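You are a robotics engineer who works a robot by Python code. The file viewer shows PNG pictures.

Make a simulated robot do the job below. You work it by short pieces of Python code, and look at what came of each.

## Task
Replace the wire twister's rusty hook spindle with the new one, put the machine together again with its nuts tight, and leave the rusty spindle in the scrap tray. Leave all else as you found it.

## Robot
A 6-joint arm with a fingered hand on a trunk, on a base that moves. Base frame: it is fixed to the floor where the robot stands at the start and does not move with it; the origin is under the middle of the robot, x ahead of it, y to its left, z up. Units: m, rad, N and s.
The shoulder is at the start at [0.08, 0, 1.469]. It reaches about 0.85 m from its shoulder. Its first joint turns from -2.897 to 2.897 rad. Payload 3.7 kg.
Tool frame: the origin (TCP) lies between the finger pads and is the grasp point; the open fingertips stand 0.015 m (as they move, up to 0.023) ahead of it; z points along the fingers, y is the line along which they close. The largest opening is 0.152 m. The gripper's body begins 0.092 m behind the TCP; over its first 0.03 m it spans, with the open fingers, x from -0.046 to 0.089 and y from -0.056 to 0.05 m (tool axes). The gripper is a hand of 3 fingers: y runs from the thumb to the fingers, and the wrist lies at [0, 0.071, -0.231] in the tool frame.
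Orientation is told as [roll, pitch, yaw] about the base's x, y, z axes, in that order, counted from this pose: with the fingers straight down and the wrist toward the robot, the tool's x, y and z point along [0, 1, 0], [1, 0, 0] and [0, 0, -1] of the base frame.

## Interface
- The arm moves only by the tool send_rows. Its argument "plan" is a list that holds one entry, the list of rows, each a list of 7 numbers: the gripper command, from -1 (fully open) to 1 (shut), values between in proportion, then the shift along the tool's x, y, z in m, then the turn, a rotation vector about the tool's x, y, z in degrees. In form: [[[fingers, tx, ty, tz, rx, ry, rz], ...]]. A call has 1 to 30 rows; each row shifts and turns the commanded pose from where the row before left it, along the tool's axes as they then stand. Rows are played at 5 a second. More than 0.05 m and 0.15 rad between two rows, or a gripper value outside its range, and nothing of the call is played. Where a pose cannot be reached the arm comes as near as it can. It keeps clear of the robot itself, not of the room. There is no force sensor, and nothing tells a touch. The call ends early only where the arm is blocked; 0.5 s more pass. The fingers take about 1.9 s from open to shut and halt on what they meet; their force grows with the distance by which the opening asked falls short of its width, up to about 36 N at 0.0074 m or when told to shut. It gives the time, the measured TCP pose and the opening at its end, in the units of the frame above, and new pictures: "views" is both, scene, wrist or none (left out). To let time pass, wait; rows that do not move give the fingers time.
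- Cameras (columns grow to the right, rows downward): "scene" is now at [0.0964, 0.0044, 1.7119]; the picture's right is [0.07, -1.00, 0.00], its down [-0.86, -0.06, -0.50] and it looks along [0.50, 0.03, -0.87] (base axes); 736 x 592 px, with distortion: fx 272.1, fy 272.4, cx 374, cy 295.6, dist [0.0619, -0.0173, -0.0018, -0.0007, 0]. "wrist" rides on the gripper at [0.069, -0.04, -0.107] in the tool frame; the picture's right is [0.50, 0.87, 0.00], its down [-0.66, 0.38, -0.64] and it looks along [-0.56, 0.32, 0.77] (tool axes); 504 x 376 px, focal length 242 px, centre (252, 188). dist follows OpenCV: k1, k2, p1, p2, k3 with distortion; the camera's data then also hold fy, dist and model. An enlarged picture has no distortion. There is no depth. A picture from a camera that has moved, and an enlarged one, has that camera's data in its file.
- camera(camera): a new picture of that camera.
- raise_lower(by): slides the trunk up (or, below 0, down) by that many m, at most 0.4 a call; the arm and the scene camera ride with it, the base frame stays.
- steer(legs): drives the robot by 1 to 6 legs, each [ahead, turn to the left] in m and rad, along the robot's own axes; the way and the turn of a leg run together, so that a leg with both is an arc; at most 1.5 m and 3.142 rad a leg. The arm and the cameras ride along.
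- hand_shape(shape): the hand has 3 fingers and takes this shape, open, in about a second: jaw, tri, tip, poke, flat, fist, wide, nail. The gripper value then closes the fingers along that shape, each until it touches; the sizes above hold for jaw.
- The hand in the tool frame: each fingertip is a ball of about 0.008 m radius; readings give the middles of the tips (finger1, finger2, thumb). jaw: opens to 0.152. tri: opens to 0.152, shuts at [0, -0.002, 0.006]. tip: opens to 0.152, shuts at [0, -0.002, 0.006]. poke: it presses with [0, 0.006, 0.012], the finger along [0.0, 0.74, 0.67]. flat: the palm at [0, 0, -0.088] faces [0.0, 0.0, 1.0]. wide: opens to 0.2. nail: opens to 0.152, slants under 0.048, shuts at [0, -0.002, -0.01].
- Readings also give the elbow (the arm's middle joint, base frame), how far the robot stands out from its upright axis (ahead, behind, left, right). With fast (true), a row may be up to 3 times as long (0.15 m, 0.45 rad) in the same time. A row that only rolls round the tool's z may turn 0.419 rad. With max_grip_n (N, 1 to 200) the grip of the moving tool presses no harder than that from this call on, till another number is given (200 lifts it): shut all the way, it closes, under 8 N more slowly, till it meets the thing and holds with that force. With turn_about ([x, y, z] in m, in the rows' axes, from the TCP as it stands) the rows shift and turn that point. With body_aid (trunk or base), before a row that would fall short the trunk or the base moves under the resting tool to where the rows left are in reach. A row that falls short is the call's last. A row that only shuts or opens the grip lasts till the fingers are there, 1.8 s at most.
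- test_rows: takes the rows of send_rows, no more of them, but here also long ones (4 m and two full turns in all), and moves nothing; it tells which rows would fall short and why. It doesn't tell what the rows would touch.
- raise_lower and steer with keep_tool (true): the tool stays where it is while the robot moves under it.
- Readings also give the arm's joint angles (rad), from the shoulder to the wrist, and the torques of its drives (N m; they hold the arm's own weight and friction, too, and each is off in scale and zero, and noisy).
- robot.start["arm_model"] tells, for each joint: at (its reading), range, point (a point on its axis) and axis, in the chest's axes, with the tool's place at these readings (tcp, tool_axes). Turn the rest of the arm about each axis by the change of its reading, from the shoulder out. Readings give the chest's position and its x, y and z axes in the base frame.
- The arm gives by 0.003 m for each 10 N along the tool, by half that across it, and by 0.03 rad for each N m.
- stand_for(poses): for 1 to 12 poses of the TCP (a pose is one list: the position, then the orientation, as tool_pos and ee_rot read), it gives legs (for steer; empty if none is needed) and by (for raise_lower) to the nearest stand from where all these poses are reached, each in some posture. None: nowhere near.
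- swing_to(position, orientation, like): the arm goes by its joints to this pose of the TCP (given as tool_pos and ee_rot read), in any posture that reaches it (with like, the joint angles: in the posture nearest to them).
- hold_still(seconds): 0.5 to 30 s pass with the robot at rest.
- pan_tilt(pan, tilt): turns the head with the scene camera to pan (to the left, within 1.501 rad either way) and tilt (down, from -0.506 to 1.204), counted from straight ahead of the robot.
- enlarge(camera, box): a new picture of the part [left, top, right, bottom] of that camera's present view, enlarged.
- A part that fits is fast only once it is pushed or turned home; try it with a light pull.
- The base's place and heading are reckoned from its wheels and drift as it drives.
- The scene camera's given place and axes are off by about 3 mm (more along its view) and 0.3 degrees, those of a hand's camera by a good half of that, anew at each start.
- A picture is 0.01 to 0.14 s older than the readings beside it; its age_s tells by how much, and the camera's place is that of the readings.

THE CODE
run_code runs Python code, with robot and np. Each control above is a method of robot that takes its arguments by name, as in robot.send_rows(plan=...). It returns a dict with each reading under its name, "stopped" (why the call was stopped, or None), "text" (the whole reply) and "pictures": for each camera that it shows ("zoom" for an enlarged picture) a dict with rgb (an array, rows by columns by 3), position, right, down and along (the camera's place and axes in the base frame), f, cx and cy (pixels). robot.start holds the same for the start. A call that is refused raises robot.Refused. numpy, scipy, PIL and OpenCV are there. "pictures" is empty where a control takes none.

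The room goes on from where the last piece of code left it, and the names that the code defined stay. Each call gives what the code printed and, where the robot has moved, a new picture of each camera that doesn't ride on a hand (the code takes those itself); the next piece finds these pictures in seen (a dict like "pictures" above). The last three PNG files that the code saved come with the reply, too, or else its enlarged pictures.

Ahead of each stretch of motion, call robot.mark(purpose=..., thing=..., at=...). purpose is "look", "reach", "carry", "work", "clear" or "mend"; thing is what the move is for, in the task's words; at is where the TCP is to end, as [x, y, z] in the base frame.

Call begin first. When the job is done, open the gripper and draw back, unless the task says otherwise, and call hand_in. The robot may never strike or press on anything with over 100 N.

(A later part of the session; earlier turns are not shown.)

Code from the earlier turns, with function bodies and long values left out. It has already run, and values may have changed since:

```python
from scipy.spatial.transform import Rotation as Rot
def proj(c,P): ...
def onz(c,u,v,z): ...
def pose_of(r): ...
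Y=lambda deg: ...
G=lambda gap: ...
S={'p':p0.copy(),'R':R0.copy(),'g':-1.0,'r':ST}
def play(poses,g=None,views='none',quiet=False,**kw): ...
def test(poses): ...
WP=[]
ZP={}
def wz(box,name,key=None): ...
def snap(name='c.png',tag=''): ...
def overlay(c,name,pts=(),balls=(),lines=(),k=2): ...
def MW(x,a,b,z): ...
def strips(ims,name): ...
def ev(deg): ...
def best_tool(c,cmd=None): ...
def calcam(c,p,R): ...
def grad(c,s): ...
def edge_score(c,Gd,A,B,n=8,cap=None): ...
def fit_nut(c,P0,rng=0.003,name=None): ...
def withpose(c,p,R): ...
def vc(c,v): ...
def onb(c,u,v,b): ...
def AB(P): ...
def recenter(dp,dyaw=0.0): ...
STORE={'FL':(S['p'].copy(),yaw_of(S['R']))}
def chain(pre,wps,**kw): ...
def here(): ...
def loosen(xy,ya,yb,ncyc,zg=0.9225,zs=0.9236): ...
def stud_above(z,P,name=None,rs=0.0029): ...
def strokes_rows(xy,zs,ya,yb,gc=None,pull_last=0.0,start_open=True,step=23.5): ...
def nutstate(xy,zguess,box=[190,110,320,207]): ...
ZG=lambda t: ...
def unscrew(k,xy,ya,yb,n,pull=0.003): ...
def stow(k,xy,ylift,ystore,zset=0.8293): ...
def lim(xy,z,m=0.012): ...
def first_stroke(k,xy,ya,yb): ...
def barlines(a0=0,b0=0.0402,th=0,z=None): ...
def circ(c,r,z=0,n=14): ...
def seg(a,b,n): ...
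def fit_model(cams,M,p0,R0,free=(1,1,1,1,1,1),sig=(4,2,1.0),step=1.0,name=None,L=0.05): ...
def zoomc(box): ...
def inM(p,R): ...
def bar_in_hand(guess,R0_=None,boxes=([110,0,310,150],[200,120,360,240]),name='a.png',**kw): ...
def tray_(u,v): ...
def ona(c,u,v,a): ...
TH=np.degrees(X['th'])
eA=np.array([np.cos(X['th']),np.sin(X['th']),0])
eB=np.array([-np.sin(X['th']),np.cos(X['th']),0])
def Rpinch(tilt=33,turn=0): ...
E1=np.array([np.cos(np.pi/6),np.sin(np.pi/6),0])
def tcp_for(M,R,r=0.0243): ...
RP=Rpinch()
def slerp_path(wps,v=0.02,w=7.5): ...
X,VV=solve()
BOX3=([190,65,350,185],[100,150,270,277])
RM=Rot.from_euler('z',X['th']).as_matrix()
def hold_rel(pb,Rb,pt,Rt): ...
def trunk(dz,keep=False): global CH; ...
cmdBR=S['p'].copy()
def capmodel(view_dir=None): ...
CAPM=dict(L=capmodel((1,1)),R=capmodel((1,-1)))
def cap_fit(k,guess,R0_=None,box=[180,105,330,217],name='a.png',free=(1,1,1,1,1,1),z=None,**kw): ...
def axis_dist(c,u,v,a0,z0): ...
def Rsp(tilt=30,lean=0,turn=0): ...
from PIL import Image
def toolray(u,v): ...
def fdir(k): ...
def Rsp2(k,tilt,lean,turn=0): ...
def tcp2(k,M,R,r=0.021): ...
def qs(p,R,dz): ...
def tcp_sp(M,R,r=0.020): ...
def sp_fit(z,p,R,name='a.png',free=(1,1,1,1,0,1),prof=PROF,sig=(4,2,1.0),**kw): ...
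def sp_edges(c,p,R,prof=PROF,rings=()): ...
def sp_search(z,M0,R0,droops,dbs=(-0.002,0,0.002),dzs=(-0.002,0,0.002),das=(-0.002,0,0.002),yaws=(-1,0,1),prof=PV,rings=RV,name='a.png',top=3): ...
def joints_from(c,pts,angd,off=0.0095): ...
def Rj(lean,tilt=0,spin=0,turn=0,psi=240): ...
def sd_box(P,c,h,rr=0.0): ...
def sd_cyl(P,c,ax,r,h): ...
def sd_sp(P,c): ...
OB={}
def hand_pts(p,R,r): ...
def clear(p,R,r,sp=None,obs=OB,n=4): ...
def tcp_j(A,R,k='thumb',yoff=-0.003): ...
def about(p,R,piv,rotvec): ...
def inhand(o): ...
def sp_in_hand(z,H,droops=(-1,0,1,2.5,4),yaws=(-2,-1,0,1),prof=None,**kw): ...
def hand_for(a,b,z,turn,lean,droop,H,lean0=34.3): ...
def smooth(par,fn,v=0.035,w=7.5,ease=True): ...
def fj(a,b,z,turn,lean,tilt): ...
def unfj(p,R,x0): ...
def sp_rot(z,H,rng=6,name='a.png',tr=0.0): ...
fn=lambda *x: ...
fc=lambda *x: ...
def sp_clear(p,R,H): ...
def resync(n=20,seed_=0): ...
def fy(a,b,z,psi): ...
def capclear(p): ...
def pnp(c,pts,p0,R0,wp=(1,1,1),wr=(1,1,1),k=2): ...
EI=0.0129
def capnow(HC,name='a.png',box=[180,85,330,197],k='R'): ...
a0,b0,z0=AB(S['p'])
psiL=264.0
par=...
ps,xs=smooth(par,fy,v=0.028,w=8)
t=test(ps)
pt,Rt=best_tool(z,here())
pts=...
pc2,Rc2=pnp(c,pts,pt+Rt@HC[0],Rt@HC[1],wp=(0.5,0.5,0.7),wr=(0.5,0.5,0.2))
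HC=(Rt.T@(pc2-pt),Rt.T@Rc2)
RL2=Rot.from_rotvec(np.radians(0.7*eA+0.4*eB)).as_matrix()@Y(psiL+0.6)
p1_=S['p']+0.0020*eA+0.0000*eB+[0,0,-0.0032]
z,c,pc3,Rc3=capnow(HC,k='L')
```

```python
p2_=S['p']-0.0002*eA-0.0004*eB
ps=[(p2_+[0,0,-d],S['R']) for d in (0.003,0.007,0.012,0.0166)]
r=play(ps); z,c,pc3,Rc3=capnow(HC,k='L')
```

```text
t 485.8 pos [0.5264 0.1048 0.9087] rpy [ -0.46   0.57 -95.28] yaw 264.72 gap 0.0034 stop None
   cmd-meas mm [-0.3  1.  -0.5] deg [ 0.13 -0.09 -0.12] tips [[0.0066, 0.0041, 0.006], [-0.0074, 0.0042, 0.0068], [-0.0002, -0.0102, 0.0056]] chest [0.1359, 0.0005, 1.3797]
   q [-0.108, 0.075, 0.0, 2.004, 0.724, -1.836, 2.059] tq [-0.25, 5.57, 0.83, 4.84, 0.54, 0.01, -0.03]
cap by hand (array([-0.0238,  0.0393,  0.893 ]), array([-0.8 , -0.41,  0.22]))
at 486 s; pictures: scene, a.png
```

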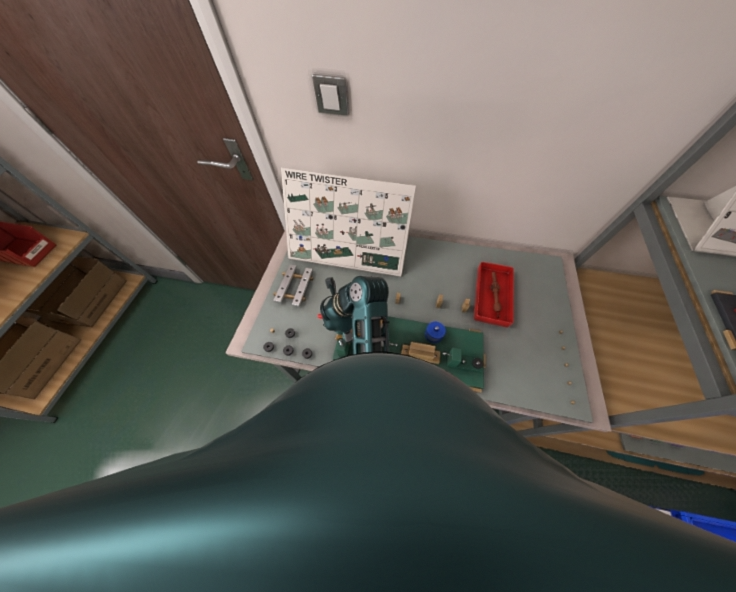

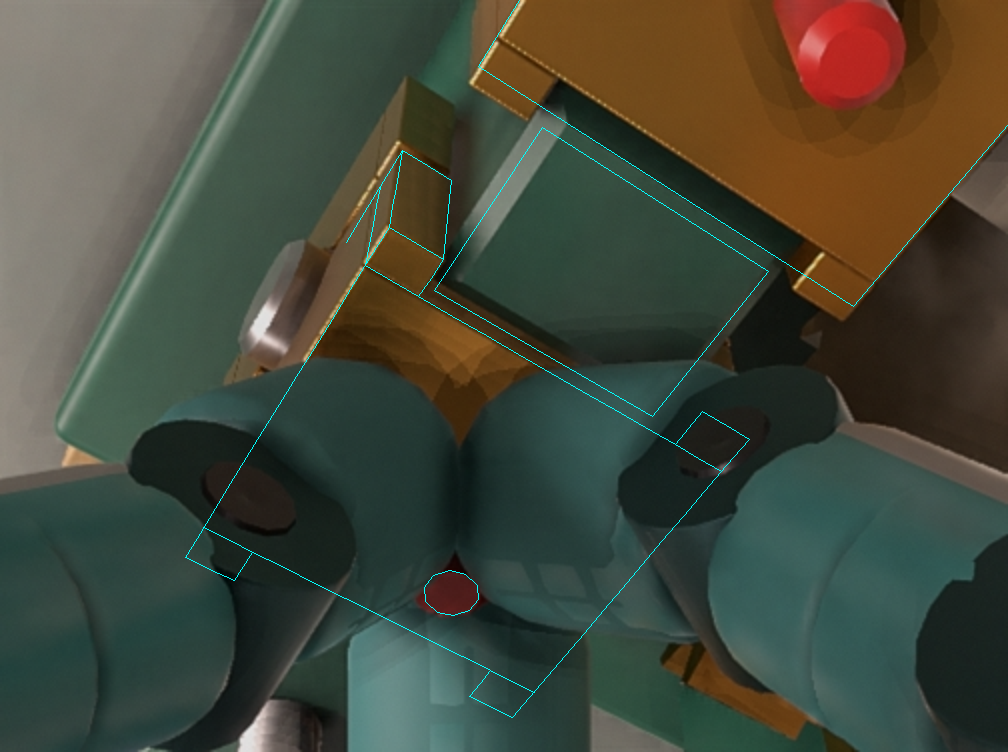

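```python
p_=S['p'].copy(); R_=S['R']
robot.mark(purpose='clear',thing='near left bearing cap',at=list(p_+[0,0,0.022]))
r=play([(p_+[0,0,0.001],R_),(p_+[0,0,0.001],R_),(p_+[0,0,0.008],R_),(p_+[0,0,0.024],R_)],g=G(0.018),quiet=True)
pc_,Rc_,pt,Rt,z=cap_fit('L',MW(X,-0.0235,0.040,0.894),RM,box=[180,85,330,197],name='b.png',sig=(2,1.0))
print(cmdBR,STORE['barR'],AB(STORE['barR']+RP@(-E1*0.0243/2+[0,0,0.006])),AB(STORE['barL']+RP@(-E1*0.0243/2+[0,0,0.006])),BOX3)
x0=unfj(S['p'],S['R'],(30,0,0)); print(np.round(x0,3))
def fb(a,b,z,psi,lean,turn=0): return MW(X,a,b,z),Rot.from_euler('z',turn,degrees=True).as_matrix()@Rot.from_rotvec(-eB*np.radians(lean)).as_matrix()@Y(psi)
a0,b0,z0=AB(S['p']); a_,b_,z_=AB(STORE['barR'])
par=[(a0,b0,z0,264.6,0),(-0.014,0.055,0.950,267,4),(0.06,0.15,0.948,280,20),(a_-0.006,b_-0.008,0.895,291,31.5),(a_,b_,z_+0.020,300+TH,33)]
ps,xs=smooth(par,fb,v=0.038,w=8)
for (p,R) in ps: print(AB(p).round(3),qs(p,R,0),clear(p,R,0.028,n=1))
t=test(ps); print(t[:80])
if t.startswith('every') and abs(pc_[2]-0.894)<0.002:
    robot.mark(purpose='reach',thing='right clamp bar',at=list(STORE['barR']))
    r=play(ps,g=[G(0.018)]+[G(0.040)]*(len(ps)-1)); c=snap('c.png','barR pre')
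    pb,Rb,pt,Rt=bar_in_hand(MW(X,0.1392,0.2353,0.835),boxes=BOX3,free=(1,1,1,0,0,1))
```

```text
cap (array([-0.0252,  0.0396,  0.8922]), array([ 1.04,  0.26, -0.2 ])) score 0.169 tool [-0.0231  0.0388  0.9323] cap-tool mm [ -2.    0.8 -40.1]
[0.7168 0.2789 0.8602] [0.7168 0.2789 0.8422] [0.1371 0.2354 0.8305] [0.1391 0.2985 0.8297] ([190, 65, 350, 185], [100, 150, 270, 277])
[-0.023  0.039  0.932 31.912  0.03   0.806]
[-0.018  0.048  0.945] [0.12, 2.1, 0.72, -1.91, 2.13] [(13.1, 'f2', 0, 'studNL')]
[-0.004  0.071  0.95 ] [0.14, 2.09, 0.67, -1.86, 2.08] [(27.7, 'f2', 3, 'studNL')]
[0.018 0.1   0.95 ] [0.18, 2.02, 0.61, -1.79, 2.0] [(29.5, 'thumb', 0, 'wheel')]
[0.041 0.128 0.949] [0.23, 1.94, 0.55, -1.72, 1.92] [(23.4, 'f2', 0, 'wheel')]
[0.064 0.155 0.948] [0.29, 1.83, 0.5, -1.65, 1.84] [(26.1, 'f2', 0, 'wheel')]
[0.089 0.18  0.94 ] [0.35, 1.7, 0.46, -1.57, 1.75] [(35.2, 'f2', 8, 'wheel')]
[0.113 0.202 0.925] [0.41, 1.53, 0.43, -1.46, 1.65] [(43.1, 'f2', 18, 'wheel')]
[0.134 0.222 0.903] [0.47, 1.34, 0.4, -1.33, 1.55] [(49.1, 'f2', 19, 'wheel')]
[0.142 0.233 0.878] [0.49, 1.19, 0.4, -1.21, 1.48] [(45.4, 'f2', 0, 'mat')]
[0.144 0.235 0.862] [0.51, 1.11, 0.4, -1.14, 1.44] [(29.5, 'f2', 0, 'mat')]
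every row is in reach
fingertips at the last pose, as now bent (base frame): [[0
t 489.6 pos [0.7166 0.2802 0.8614] rpy [ 29.16 -15.87 -71.16] yaw 288.84 gap 0.0408 stop None
   cmd-meas mm [ 0.2 -1.3  0.8] deg [ 0.12 -0.15 -0.26] tips [[0.0248, 0.0138, 0.0055], [-0.0239, 0.0149, 0.006], [-0.0001, -0.0284, 0.0058]] chest [0.1361, 0.0006, 1.3796]
   q [-0.525, 0.51, 0.0, 1.101, 0.4, -1.138, 1.44] tq [0.21, 12.81, 0.79, 6.0, 0.31, 0.32, -0.17]
pic 32 barR pre
bar (array([0.1394, 0.2356, 0.8349]), array([0.  , 0.  , 0.28])) score 0.284 tool [0.1438 0.2358 0.8619]
  tips in bar frame mm [[31.3, 0.6, 37.8], [-3.5, -24.7, 14.8], [-4.4, 24.7, 14.3]]
at 490 s; pictures: scene, b.png, c.png, a.png
```

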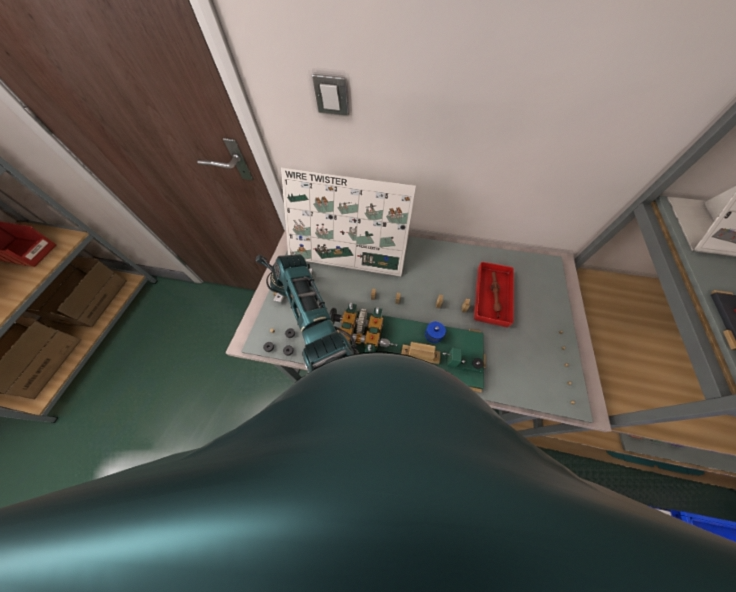

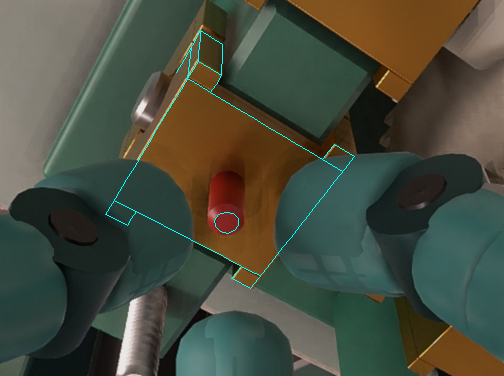

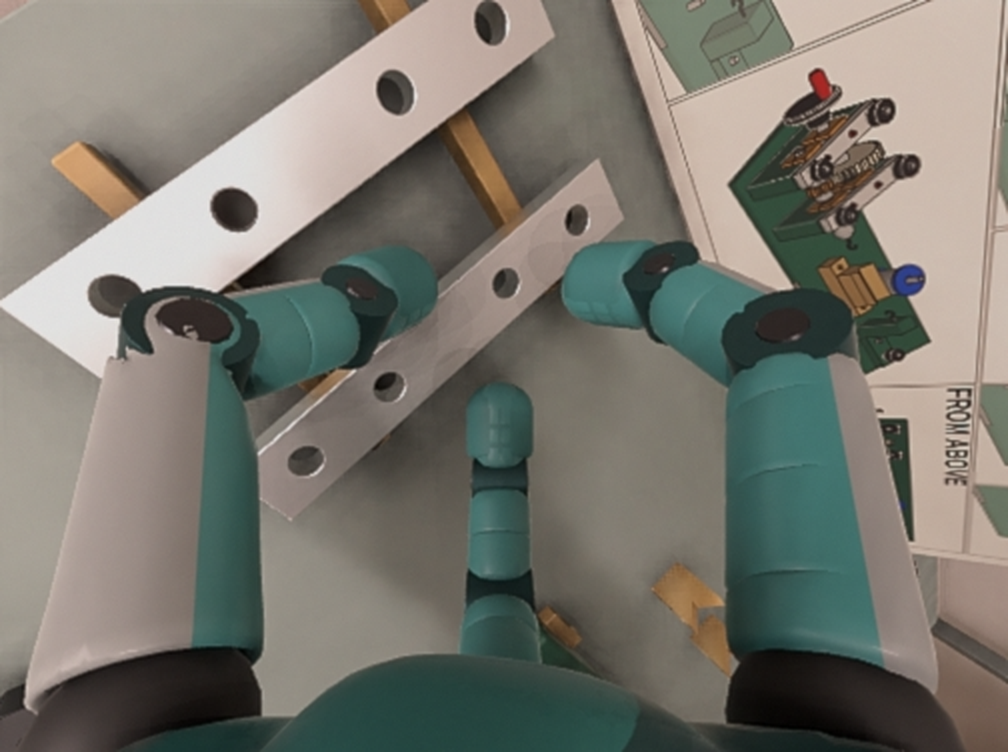

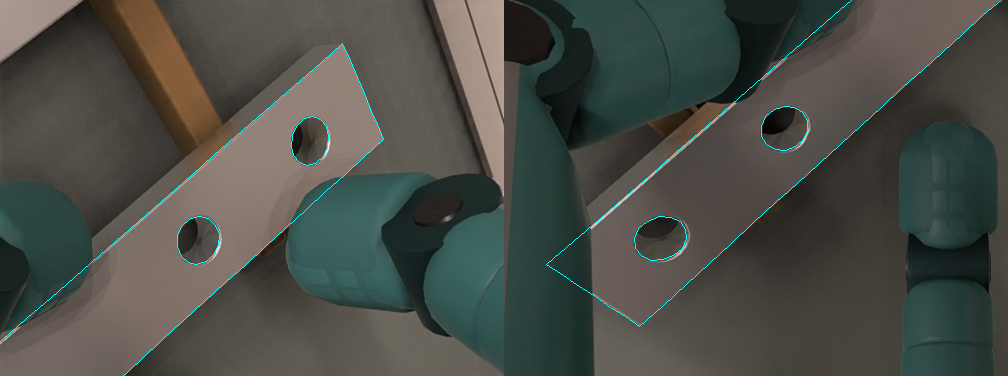

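```python
pg=S['p']+0.0005*eA+[0,0,-0.0196]; print(pg)
r=play([(pg+[0,0,0.011],RP),(pg+[0,0,0.003],RP),(pg,RP),(pg,RP),(pg,RP)],g=[G(0.040)]*3+[G(0.0225)]*2,max_grip_n=14)
pb1,Rb1,pt,Rt=bar_in_hand(pb,Rb,boxes=BOX3,name='b.png',sig=(2,1))
robot.mark(purpose='carry',thing='right clamp bar',at=list(tcp_for(MW(X,0,-0.0402,0.9),RP)))
r=play([(pg+[0,0,d],RP) for d in (0.003,0.009,0.016,0.020)])
pb2,Rb2,pt,Rt=bar_in_hand(pb1+[0,0,0.019],Rb1,boxes=BOX3)
```

```text
[0.7173 0.2789 0.8426]
t 491.8 pos [0.7163 0.279  0.844 ] rpy [ 29.11 -15.7  -71.28] yaw 288.72 gap 0.0251 stop None
   cmd-meas mm [ 1.  -0.1 -1.4] deg [-0.02 -0.26 -0.13] tips [[0.0007, 0.002, -0.0026], [-0.0174, 0.01, 0.0057], [-0.0002, -0.0198, 0.0043]] chest [0.1361, 0.0007, 1.3796]
   q [-0.525, 0.52, 0.0, 1.007, 0.419, -1.063, 1.401] tq [-0.31, 13.65, 0.8, 5.98, 0.22, 0.45, -0.18]
bar (array([0.1403, 0.2362, 0.8371]), array([-1.06,  0.21,  0.68])) score 0.24 tool [0.1441 0.2352 0.8431]
  tips in bar frame mm [[3.7, -2.6, 9.1], [-1.7, -18.3, -4.5], [-2.2, 16.1, -2.7]]
t 492.9 pos [0.7173 0.2792 0.8627] rpy [ 29.11 -15.7  -71.28] yaw 288.72 gap 0.0244 stop None
   cmd-meas mm [-0.  -0.3 -0.1] deg [-0.02 -0.26 -0.13] tips [[0.005, 0.0014, -0.0014], [-0.0174, 0.01, 0.0057], [-0.0002, -0.0205, 0.0063]] chest [0.1361, 0.0007, 1.3796]
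   q [-0.524, 0.513, 0.0, 1.098, 0.403, -1.138, 1.438] tq [-0.35, 13.94, 0.82, 5.95, 0.18, 0.47, -0.15]
bar (array([0.1409, 0.2366, 0.8561]), array([-0.85,  0.56,  0.57])) score 0.212 tool [0.1446 0.2355 0.8623]
  tips in bar frame mm [[7.1, -0.0, 10.2], [-1.8, -18.4, -4.3], [-1.5, 16.6, -4.5]]
at 493 s; pictures: scene, b.png, a.png
```

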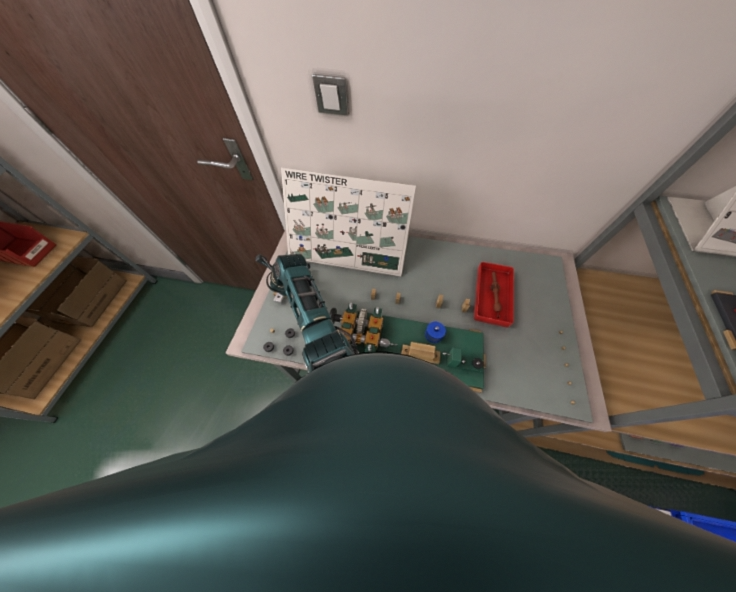

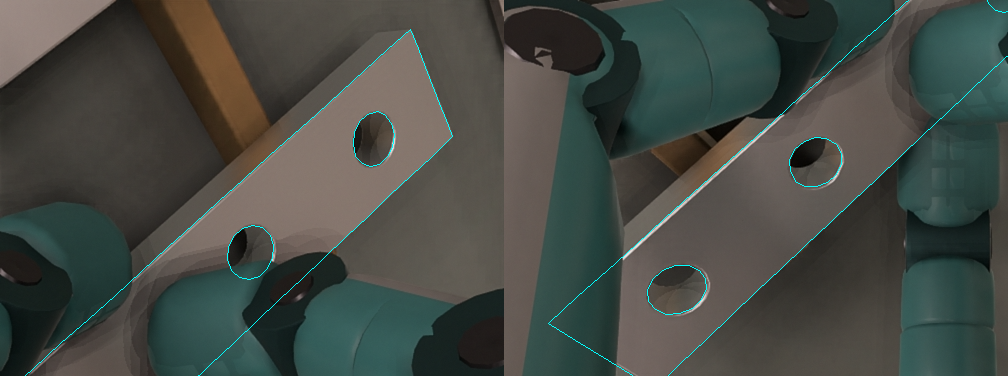

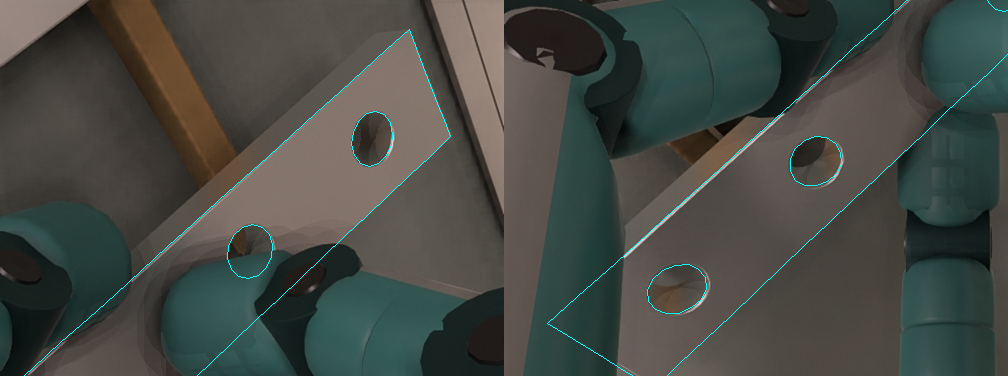

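```python
HBr=(Rt.T@(pb2-pt),Rt.T@Rb2)
def bar_for(a,b,z,roll,pitch,yaw,H,off=np.zeros(3)):
    Rb=RM@Rot.from_euler('xyz',[roll,pitch,yaw],degrees=True).as_matrix(); Rt=Rb@H[1].T; return MW(X,a,b,z)-Rt@H[0]+off,Rt
def barclear(x):
    P=np.array([[x[0]+u,x[1]+v,x[2]-0.0125] for u in np.linspace(-0.075,0.075,31) for v in (-0.02,-0.01,0,0.01,0.02)]); return min((round(float(f(P).min())*1000,1),k) for k,f in OB.items() if k!='mat')
fb_=lambda *x:bar_for(*x,HBr)
x0=(*inM(pb2,Rb2)[0],*inM(pb2,Rb2)[1]); print(fb_(*x0)[0]-S['p'])
par=[x0,(0.136,0.228,0.90,-0.6,0.4,0.4),(0.10,0.165,0.95,0,0,0),(0.035,0.03,0.962,0,0,0),(0.003,-0.033,0.955,0,0,0),(0,-0.0402,0.939,0,0,0)]
ps,xs=smooth(par,fb_,v=0.032)
for (p,R),x in zip(ps,xs): print(x[:3].round(3),qs(p,R,0),barclear(x),clear(p,R,(0.005,0.02,0.02),n=1))
pe,Re=fb_(0,-0.0402,0.9055,0,0,0); print(qs(pe,Re,0),clear(pe,Re,(0.005,0.02,0.02),n=3),clear(pe,Re,0.025,n=3))
t=test(ps+[(pe,Re)]); print(t[:80])
if t.startswith('every'):
    r=play(ps); c=snap('c.png','barR over'); pb3,Rb3,pt,Rt=bar_in_hand(MW(X,0,-0.0402,0.939),boxes=BOX3)
```

```text
[ 0.      0.0002 -0.0003]
[0.14  0.236 0.87 ] [0.5, 1.17, 0.39, -1.19, 1.46] (34.7, 'board') [(45.3, 'f2', 0, 'mat')]
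[0.137 0.23  0.893] [0.48, 1.29, 0.38, -1.29, 1.5] (37.6, 'board') [(59.8, 'f2', 19, 'wheel')]
[0.129 0.217 0.918] [0.44, 1.45, 0.38, -1.4, 1.53] (45.6, 'board') [(60.0, 'f2', 19, 'wheel')]
[0.117 0.196 0.936] [0.39, 1.61, 0.39, -1.5, 1.55] (41.5, 'wheel') [(60.6, 'f2', 19, 'wheel')]
[0.104 0.172 0.948] [0.33, 1.75, 0.4, -1.58, 1.56] (32.1, 'wheel') [(61.5, 'f2', 12, 'wheel')]
[0.09  0.146 0.953] [0.27, 1.87, 0.42, -1.65, 1.55] (34.8, 'wheel') [(58.1, 'f2', 7, 'wheel')]
[0.077 0.119 0.957] [0.21, 1.97, 0.45, -1.7, 1.53] (37.8, 'wheel') [(51.9, 'f2', 11, 'studFL')]
[0.064 0.092 0.959] [0.15, 2.07, 0.48, -1.76, 1.51] (36.7, 'studFL') [(35.5, 'f2', 1, 'studFL')]
[0.052 0.065 0.961] [0.09, 2.15, 0.51, -1.8, 1.47] (25.8, 'studFL') [(26.3, 'f2', 0, 'studFL')]
[0.039 0.038 0.962] [0.04, 2.22, 0.55, -1.85, 1.43] (26.6, 'studFL') [(32.8, 'thumb', 0, 'studFL')]
[0.025 0.011 0.962] [-0.02, 2.28, 0.59, -1.89, 1.37] (26.7, 'studFL') [(34.0, 'f2', 0, 'gear')]
[ 0.011 -0.016  0.959] [-0.07, 2.33, 0.63, -1.93, 1.3] (23.6, 'studFR') [(33.5, 'thumb', 0, 'gear')]
[ 0.002 -0.036  0.952] [-0.11, 2.34, 0.65, -1.94, 1.23] (16.3, 'studFR') [(31.0, 'thumb', 0, 'gear')]
[ 0.    -0.04   0.939] [-0.14, 2.31, 0.65, -1.91, 1.18] (3.6, 'studFR') [(22.8, 'thumb', 0, 'gear')]
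[-0.18, 2.21, 0.62, -1.79, 1.09] [(2.3, 'f2', 0, 'farcapR'), (2.5, 'thumb', 0, 'farcapR'), (2.6, 'f1', 0, 'farcapR')] [(2.0, 'thumb', 3, 'gear'), (3.5, 'thumb', 0, 'farcapR'), (4.0, 'f2', 0, 'farcapR')]
every row is in reach
fingertips at the last pose, as now bent (base frame): [[0
t 496.2 pos [0.541  0.0212 0.9433] rpy [ 30.02 -15.13 -72.14] yaw 287.86 gap 0.0244 stop None
   cmd-meas mm [1.1 1.2 2. ] deg [-0.06 -0.05  0.01] tips [[0.0056, 0.0029, -0.0008], [-0.0177, 0.01, 0.0055], [-0.0002, -0.0205, 0.0063]] chest [0.1362, 0.0007, 1.3796]
   q [0.133, -0.143, 0.0, 2.309, 0.646, -1.902, 1.175] tq [-0.42, 3.48, 0.82, 5.34, 0.41, 0.37, -0.14]
pic 33 barR over
bar (array([-0.    , -0.0412,  0.9375]), array([-0.38,  0.36,  0.54])) score 0.229 tool [ 0.0033 -0.0423  0.9442]
  tips in bar frame mm [[8.1, -1.1, 11.0], [-2.6, -18.4, -3.9], [-1.6, 16.8, -3.8]]
at 496 s; pictures: scene, c.png, a.png
```

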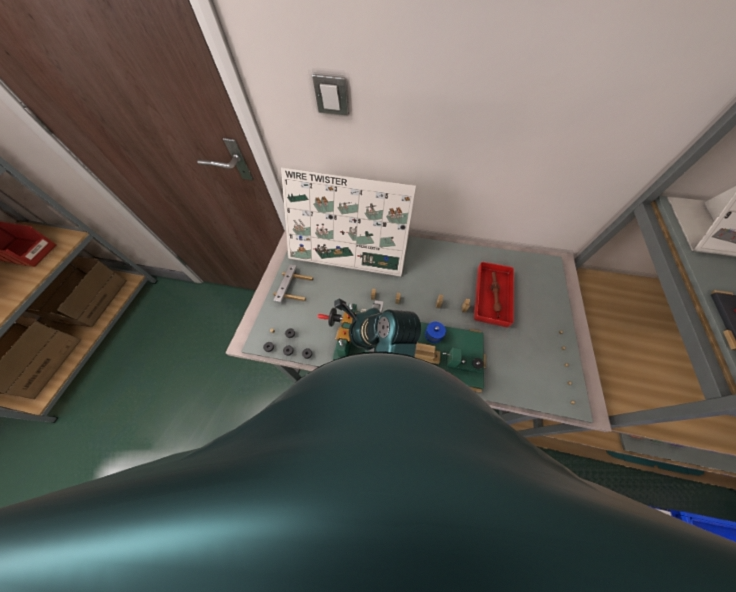

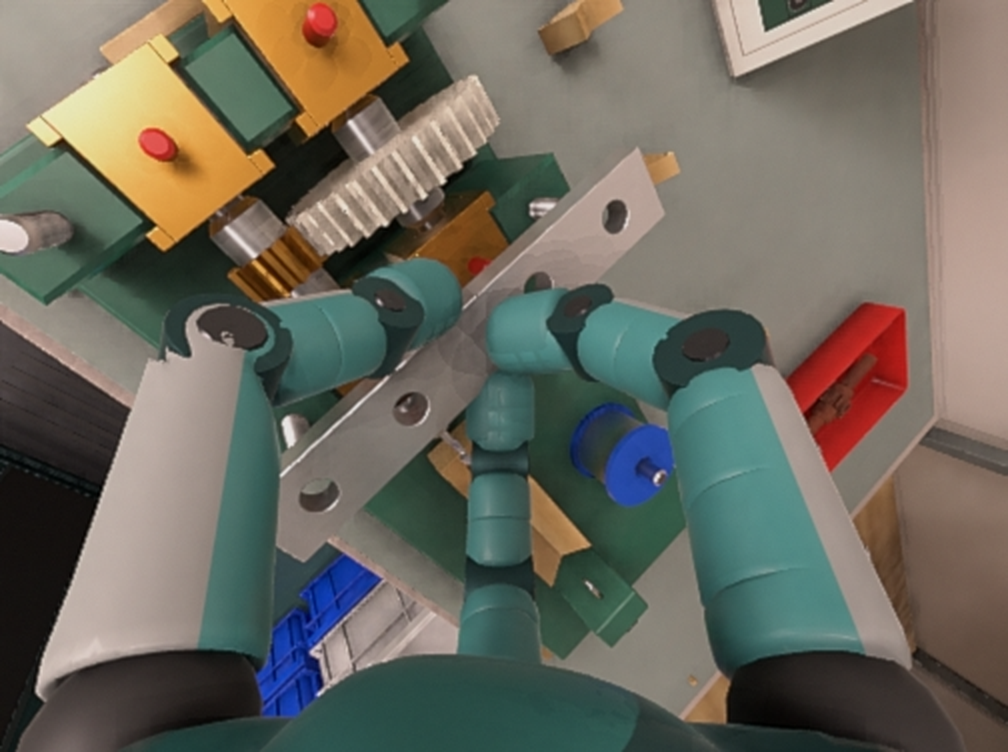

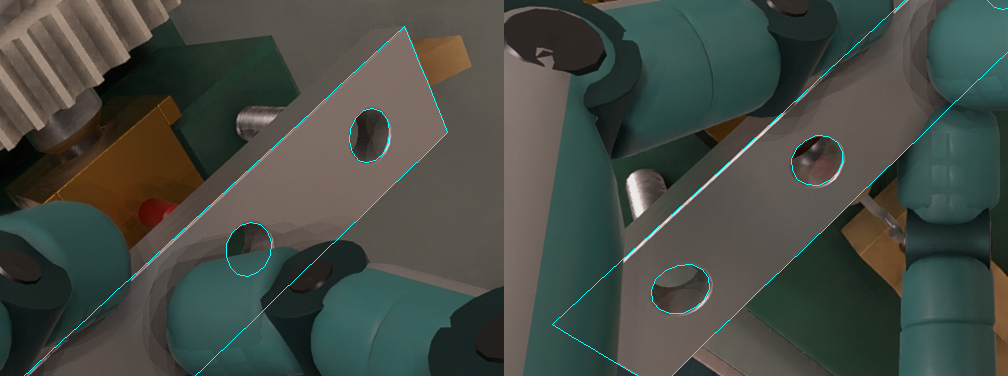

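```python
def ring(P,r,n=24): a=np.linspace(0,2*np.pi,n+1); return np.c_[P[0]+r*np.cos(a),P[1]+r*np.sin(a),np.full(n+1,P[2])]
def stud_edges(c,P,z0,z1,r=0.004):
    d=np.array(c['position'])[:2]-P[:2]; ph=np.arctan2(d[1],d[0]); al=np.arccos(r/np.linalg.norm(d)); E=[]
    for s in (1,-1):
        q=P[:2]+r*np.array([np.cos(ph+s*al),np.sin(ph+s*al)]); E+=seg([*q,z0],[*q,z1],3)
    ts=ph+np.linspace(-al,al,9); V=np.c_[P[0]+r*np.cos(ts),P[1]+r*np.sin(ts),np.full(9,z0)]; E+=list(zip(V[:-1],V[1:]))
    return np.array(E)
def studs_vs_holes(pb,Rb,b,pt,Rt,name='b.png',z0=0.892,z1=0.901):
    ims=[]; out=[]
    for a in (0.0583,-0.0583):
        P=MW(X,a,b,z0); cfull=calcam(WP[-1],pt,Rt); u,v=proj(cfull,P+[0,0,0.012])[0]
        z=zoomc([int(u-42),int(v-31),int(u+42),int(v+32)]); c=calcam(z,pt,Rt); Gd=grad(c,1.5)
        def sc(y):
            E=stud_edges(c,P+(y[0]*eA+y[1]*eB)/1000,z0,z1); return edge_score(c,Gd,E[:,0],E[:,1],n=3)
        g=np.arange(-3,3.01,0.2); s,da,db=max((sc((x,y)),x,y) for x in g for y in g)
        Ps=P+(da*eA+db*eB)/1000; Hh=pb+Rb@[a,0,-0.010]
        print('stud',a,'offset from model mm',round(da,1),round(db,1),'score',round(s,3),'| stud - hole (a,b) mm',((AB(Ps)-AB(Hh))[:2]*1000).round(1),'hole bottom z',round(Hh[2],4)); out.append((AB(Ps)-AB(Hh))[:2])
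        overlay(c,'t.png',lines=list(stud_edges(c,Ps,z0,z1))+[ring(pb+Rb@[a,0,0],0.005)],pts=[np.r_[Hh[:2],z0]],k=1); ims.append(np.array(Image.open('t.png')))
    import os; os.remove('t.png'); strips(ims,name); return np.array(out)
D=studs_vs_holes(pb3,Rb3,-0.0402,pt,Rt)
c=calcam(WP[-1],pt,Rt)
for nm,uv,P in (('studNL',(10,237),(-0.0583,0.0402,0.9229)),('pinNL',(155,143),(-0.025,0.0402,0.9077)),('pinFL',(322,20),(0.025,0.0402,0.9077))):
    print(nm,((AB(onz(c,uv[0]/2,uv[1]/2,P[2]))-P)*1000).round(1))
```

```text
stud 0.0583 offset from model mm 1.2 -0.4 score 0.235 | stud - hole (a,b) mm [1.3 0.1] hole bottom z 0.9271
stud -0.0583 offset from model mm -0.2 -0.2 score 0.329 | stud - hole (a,b) mm [-0.1  1.4] hole bottom z 0.9278
studNL [0.3 0.4 0. ]
pinNL [-0.3  0.5  0. ]
pinFL [0.3 0.6 0. ]
at 496 s; pictures: b.png
```

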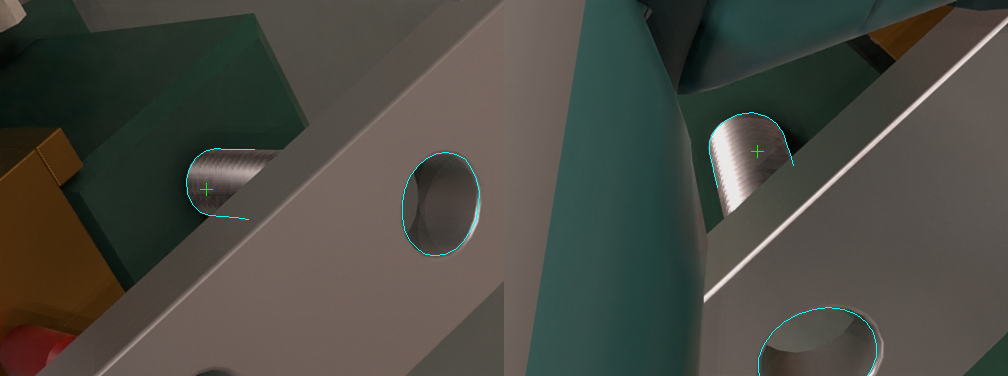

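```python
p_,R_=about(S['p'],S['R'],pb3,np.radians(-0.6*np.array([0,0,1])-0.3*eB+0.3*eA))
p_=p_+0.0005*eA+0.0008*eB+[0,0,-0.0025]
r=play([(p_,R_)]); snap('c.png'); import os; os.remove('c.png')
HBr=(Rt.T@(pb3-pt),Rt.T@Rb3); pt,Rt=best_tool(WP[-1],here())
pb4,Rb4,pt,Rt=bar_in_hand(pt+Rt@HBr[0],Rt@HBr[1],boxes=BOX3,sig=(2,1))
D=studs_vs_holes(pb4,Rb4,-0.0402,pt,Rt)
```

```text
t 496.9 pos [0.5417 0.023  0.9415] rpy [ 30.48 -15.24 -72.77] yaw 287.23 gap 0.0244 stop None
   cmd-meas mm [1.  0.  1.3] deg [ 0.18  0.07 -0.08] tips [[0.0063, 0.0031, -0.0006], [-0.0177, 0.01, 0.0055], [-0.0002, -0.0205, 0.0063]] chest [0.136, 0.0006, 1.3796]
   q [0.122, -0.15, 0.0, 2.306, 0.635, -1.876, 1.175] tq [-0.02, 3.22, 0.78, 5.57, 0.54, 0.36, -0.2]
pic 34 
bar (array([ 0.0004, -0.0397,  0.9351]), array([-0.19,  0.4 ,  0.05])) score 0.233 tool [ 0.0036 -0.041   0.9421]
  tips in bar frame mm [[8.7, -1.0, 11.5], [-2.6, -18.5, -3.7], [-1.6, 16.7, -3.7]]
stud 0.0583 offset from model mm 0.8 0.0 score 0.221 | stud - hole (a,b) mm [ 0.5 -0.5] hole bottom z 0.9247
stud -0.0583 offset from model mm -0.8 0.2 score 0.28 | stud - hole (a,b) mm [-1.1 -0.2] hole bottom z 0.9255
at 497 s; pictures: scene, a.png, b.png
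```

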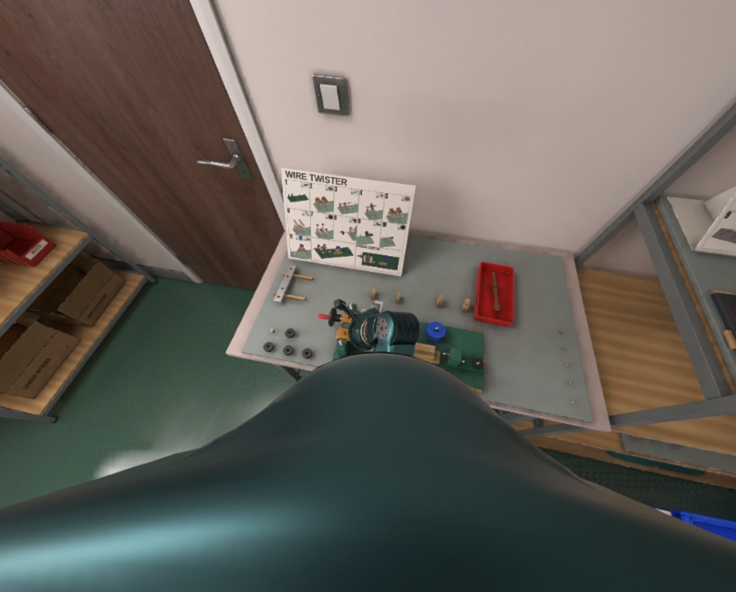

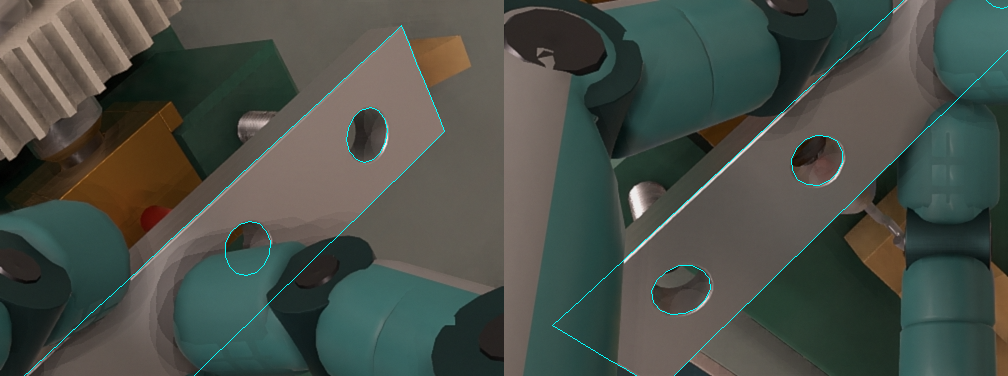

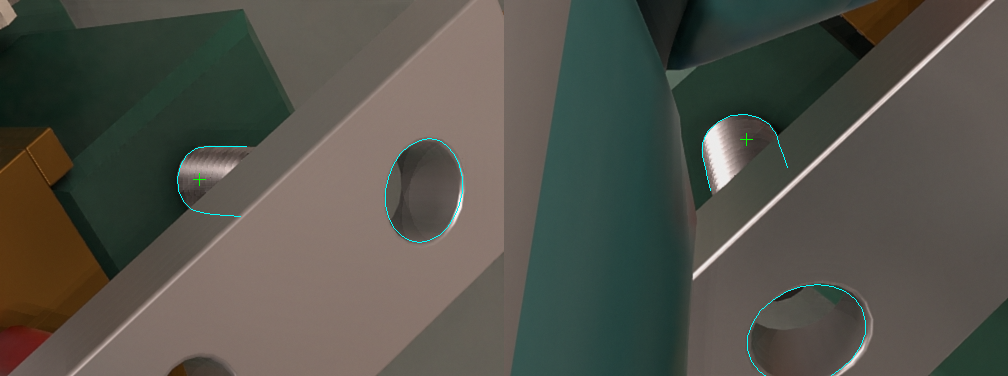

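```python
HBr=(Rt.T@(pb4-pt),Rt.T@Rb4)
p_=S['p']-0.0002*eA-0.0003*eB; R_=S['R']
r=play([(p_+[0,0,-d],R_) for d in (0.003,0.007,0.012)])
pt,Rt=pose_of(r); pb5,Rb5,pt,Rt=bar_in_hand(pt+Rt@HBr[0],Rt@HBr[1],boxes=BOX3,sig=(3,1.5,1))
```

```text
t 498.0 pos [0.5419 0.0216 0.9316] rpy [ 30.48 -15.24 -72.77] yaw 287.23 gap 0.0244 stop None
   cmd-meas mm [ 0.5  1.1 -0.8] deg [ 0.18  0.07 -0.08] tips [[0.0068, 0.0036, 0.0014], [-0.0177, 0.01, 0.0055], [-0.0002, -0.0205, 0.0063]] chest [0.136, 0.0006, 1.3796]
   q [0.124, -0.166, 0.0, 2.272, 0.627, -1.84, 1.145] tq [-0.26, 3.36, 0.78, 5.64, 0.52, 0.3, -0.15]
bar (array([ 0.0005, -0.0402,  0.9241]), array([0.11, 0.47, 0.07])) score 0.244 tool [ 0.0038 -0.0414  0.9312]
  tips in bar frame mm [[10.4, -1.0, 10.3], [-2.6, -18.4, -3.5], [-1.5, 16.8, -3.6]]
at 498 s; pictures: scene, a.png
```

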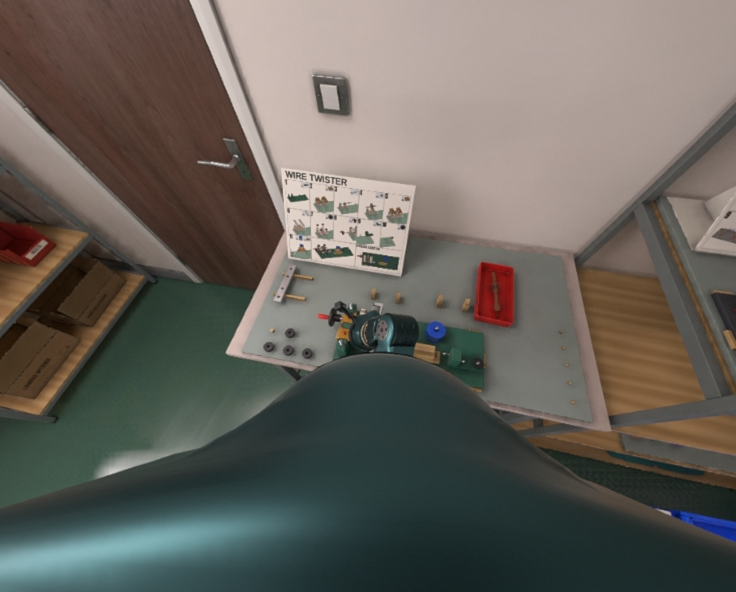

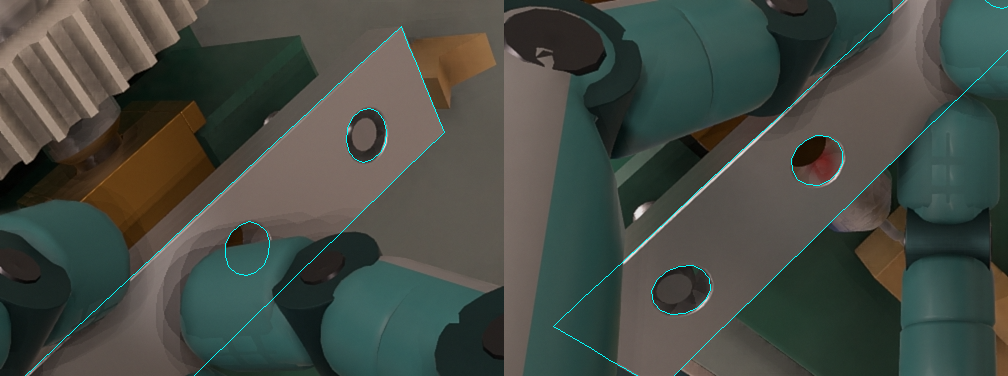

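```python
HBr=(Rt.T@(pb5-pt),Rt.T@Rb5); p_=S['p'].copy()
r=play([(p_+[0,0,-d],R_) for d in (0.004,0.009,0.015,0.0195)])
pt,Rt=pose_of(r); pb6,Rb6,pt,Rt=bar_in_hand(pt+Rt@HBr[0],Rt@HBr[1],boxes=BOX3,sig=(3,1.5,1))
```

```text
t 499.3 pos [0.5419 0.0222 0.9118] rpy [ 30.48 -15.24 -72.77] yaw 287.23 gap 0.0245 stop None
   cmd-meas mm [ 0.5  0.5 -0.5] deg [ 0.18  0.07 -0.08] tips [[0.0068, 0.0036, 0.0014], [-0.0177, 0.01, 0.0055], [-0.0002, -0.0205, 0.0063]] chest [0.136, 0.0005, 1.3796]
   q [0.124, -0.188, 0.0, 2.215, 0.616, -1.773, 1.096] tq [-0.35, 2.82, 0.75, 5.55, 0.52, 0.22, -0.13]
bar (array([ 0.0005, -0.04  ,  0.9045]), array([-0.61, -0.13,  0.24])) score 0.218 tool [ 0.0038 -0.0413  0.9114]
  tips in bar frame mm [[10.5, -1.4, 10.0], [-2.6, -18.5, -3.9], [-1.5, 16.6, -3.6]]
at 499 s; pictures: scene, a.png
```

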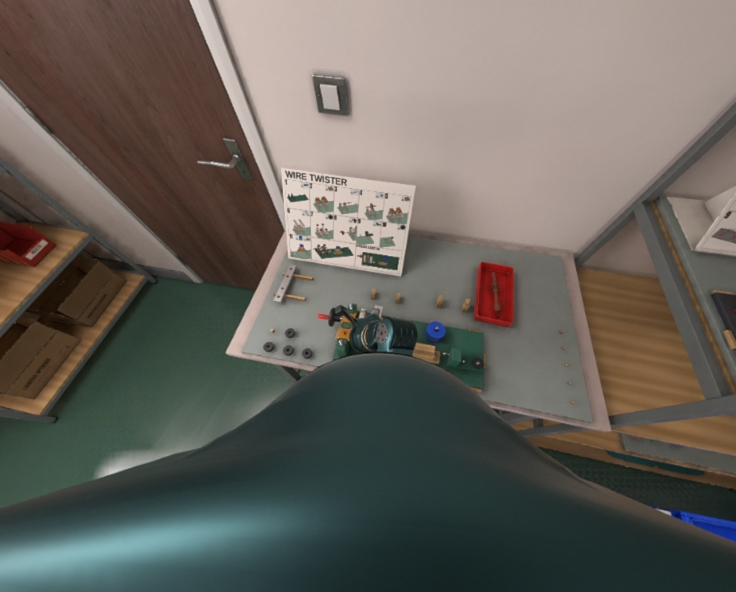

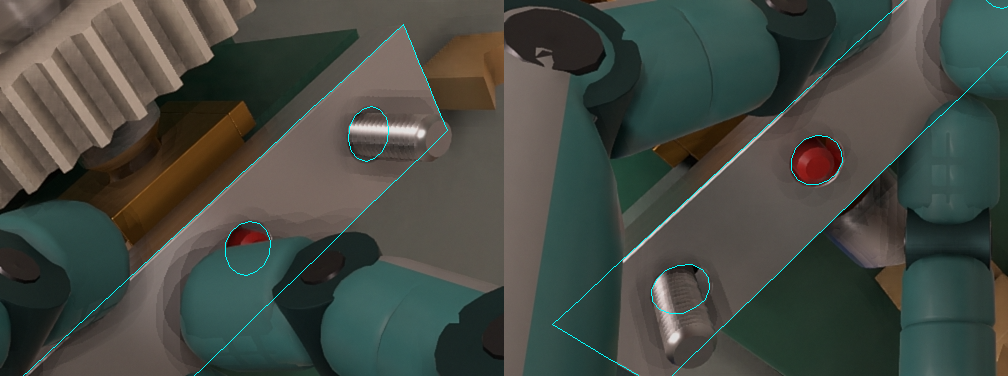

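```python
p_=S['p'].copy()
robot.mark(purpose='clear',thing='right clamp bar',at=list(p_+[0,0,0.03]))
r=play([(p_,R_),(p_+[0,0,0.001],R_),(p_+[0,0,0.009],R_),(p_+[0,0,0.028],R_)],g=G(0.034),quiet=True)
pb7,Rb7,pt,Rt=bar_in_hand(MW(X,0,-0.0402,0.9037),RM,boxes=BOX3,sig=(2,1),name='b.png')
a0,b0,z0=AB(S['p']); a_,b_,z_=AB(STORE['barL'])
print(np.degrees(Rot.from_matrix(S['R']@RP.T).as_rotvec()))
par=[(a0,b0,z0,300+TH,33,-0.6),(0.008,-0.015,0.958,300+TH,33,-0.6),(0.07,0.15,0.957,300+TH,33,-0.8),(a_-0.008,b_-0.014,0.897,300+TH,33,-1.1),(a_,b_,z_+0.021,300+TH,33,-1.1)]
ps,xs=smooth(par,fb,v=0.045,w=8)
for (p,R) in ps: print(AB(p).round(3),qs(p,R,0),clear(p,R,0.028,n=1))
t=test(ps+[(STORE['barL'],ps[-1][1])]); print(t[:80])
if t.startswith('every') and abs(pb7[2]-0.9037)<0.0016:
    robot.mark(purpose='reach',thing='left clamp bar',at=list(STORE['barL']))
    r=play(ps,g=[G(0.034)]+[G(0.040)]*(len(ps)-1)); c=snap('c.png','barL pre')
    pb,Rb,pt,Rt=bar_in_hand(MW(X,0.1415,0.2974,0.835),Rot.from_euler('z',-1.1,degrees=True).as_matrix()@RM,boxes=BOX3,free=(1,1,1,0,0,1))
```

```text
bar (array([ 0.0002, -0.0406,  0.9041]), array([-1.18, -0.27,  0.37])) score 0.267 tool [ 0.004  -0.0409  0.9394]
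  tips in bar frame mm [[26.0, -1.5, 43.4], [-3.4, -20.7, 23.3], [-2.8, 20.7, 24.8]]
[ 1.0453 -0.7942 -1.0727]
[ 0.006 -0.027  0.953] [-0.11, 2.33, 0.61, -1.91, 1.26] [(22.7, 'thumb', 0, 'gear')]
[0.013 0.006 0.958] [-0.07, 2.31, 0.56, -1.87, 1.36] [(27.3, 'f2', 0, 'gear')]
[0.027 0.047 0.958] [-0.0, 2.23, 0.5, -1.81, 1.46] [(26.5, 'f2', 0, 'gear')]
[0.043 0.088 0.958] [0.08, 2.13, 0.45, -1.75, 1.53] [(28.9, 'f2', 0, 'studFL')]
[0.06  0.128 0.957] [0.17, 2.0, 0.41, -1.69, 1.58] [(35.6, 'f2', 0, 'wheel')]
[0.078 0.167 0.956] [0.27, 1.86, 0.37, -1.62, 1.62] [(42.6, 'f2', 1, 'wheel')]
[0.096 0.206 0.946] [0.36, 1.67, 0.35, -1.52, 1.63] [(52.2, 'f2', 13, 'wheel')]
[0.115 0.242 0.93 ] [0.46, 1.45, 0.33, -1.39, 1.62] [(66.6, 'f2', 19, 'wheel')]
[0.132 0.274 0.908] [0.56, 1.18, 0.33, -1.22, 1.6] [(75.1, 'f2', 0, 'mat')]
[0.143 0.293 0.881] [0.65, 0.92, 0.35, -1.06, 1.55] [(48.2, 'f2', 0, 'mat')]
[0.146 0.299 0.862] [0.7, 0.76, 0.37, -0.94, 1.5] [(29.7, 'f2', 0, 'mat')]
every row is in reach
fingertips at the last pose, as now bent (base frame): [[0
t 504.2 pos [0.7272 0.342  0.8622] rpy [ 29.45 -15.76 -72.59] yaw 287.41 gap 0.0406 stop None
   cmd-meas mm [-0.4 -0.7  0.2] deg [-0.07  0.07 -0.01] tips [[0.0246, 0.0135, 0.0057], [-0.0235, 0.0139, 0.0053], [0.0004, -0.0288, 0.0064]] chest [0.1359, 0.0005, 1.3796]
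   q [-0.628, 0.696, 0.0, 0.752, 0.374, -0.937, 1.501] tq [-0.2, 14.44, 0.85, 5.87, 0.25, 0.32, -0.2]
pic 35 barL pre
bar (array([0.1431, 0.2971, 0.835 ]), array([ 0.  ,  0.  , -1.15])) score 0.293 tool [0.1458 0.2987 0.8621]
  tips in bar frame mm [[29.3, 2.2, 37.6], [-5.6, -22.2, 15.3], [-5.7, 26.7, 14.1]]
at 504 s; pictures: scene, b.png, c.png, a.png
```

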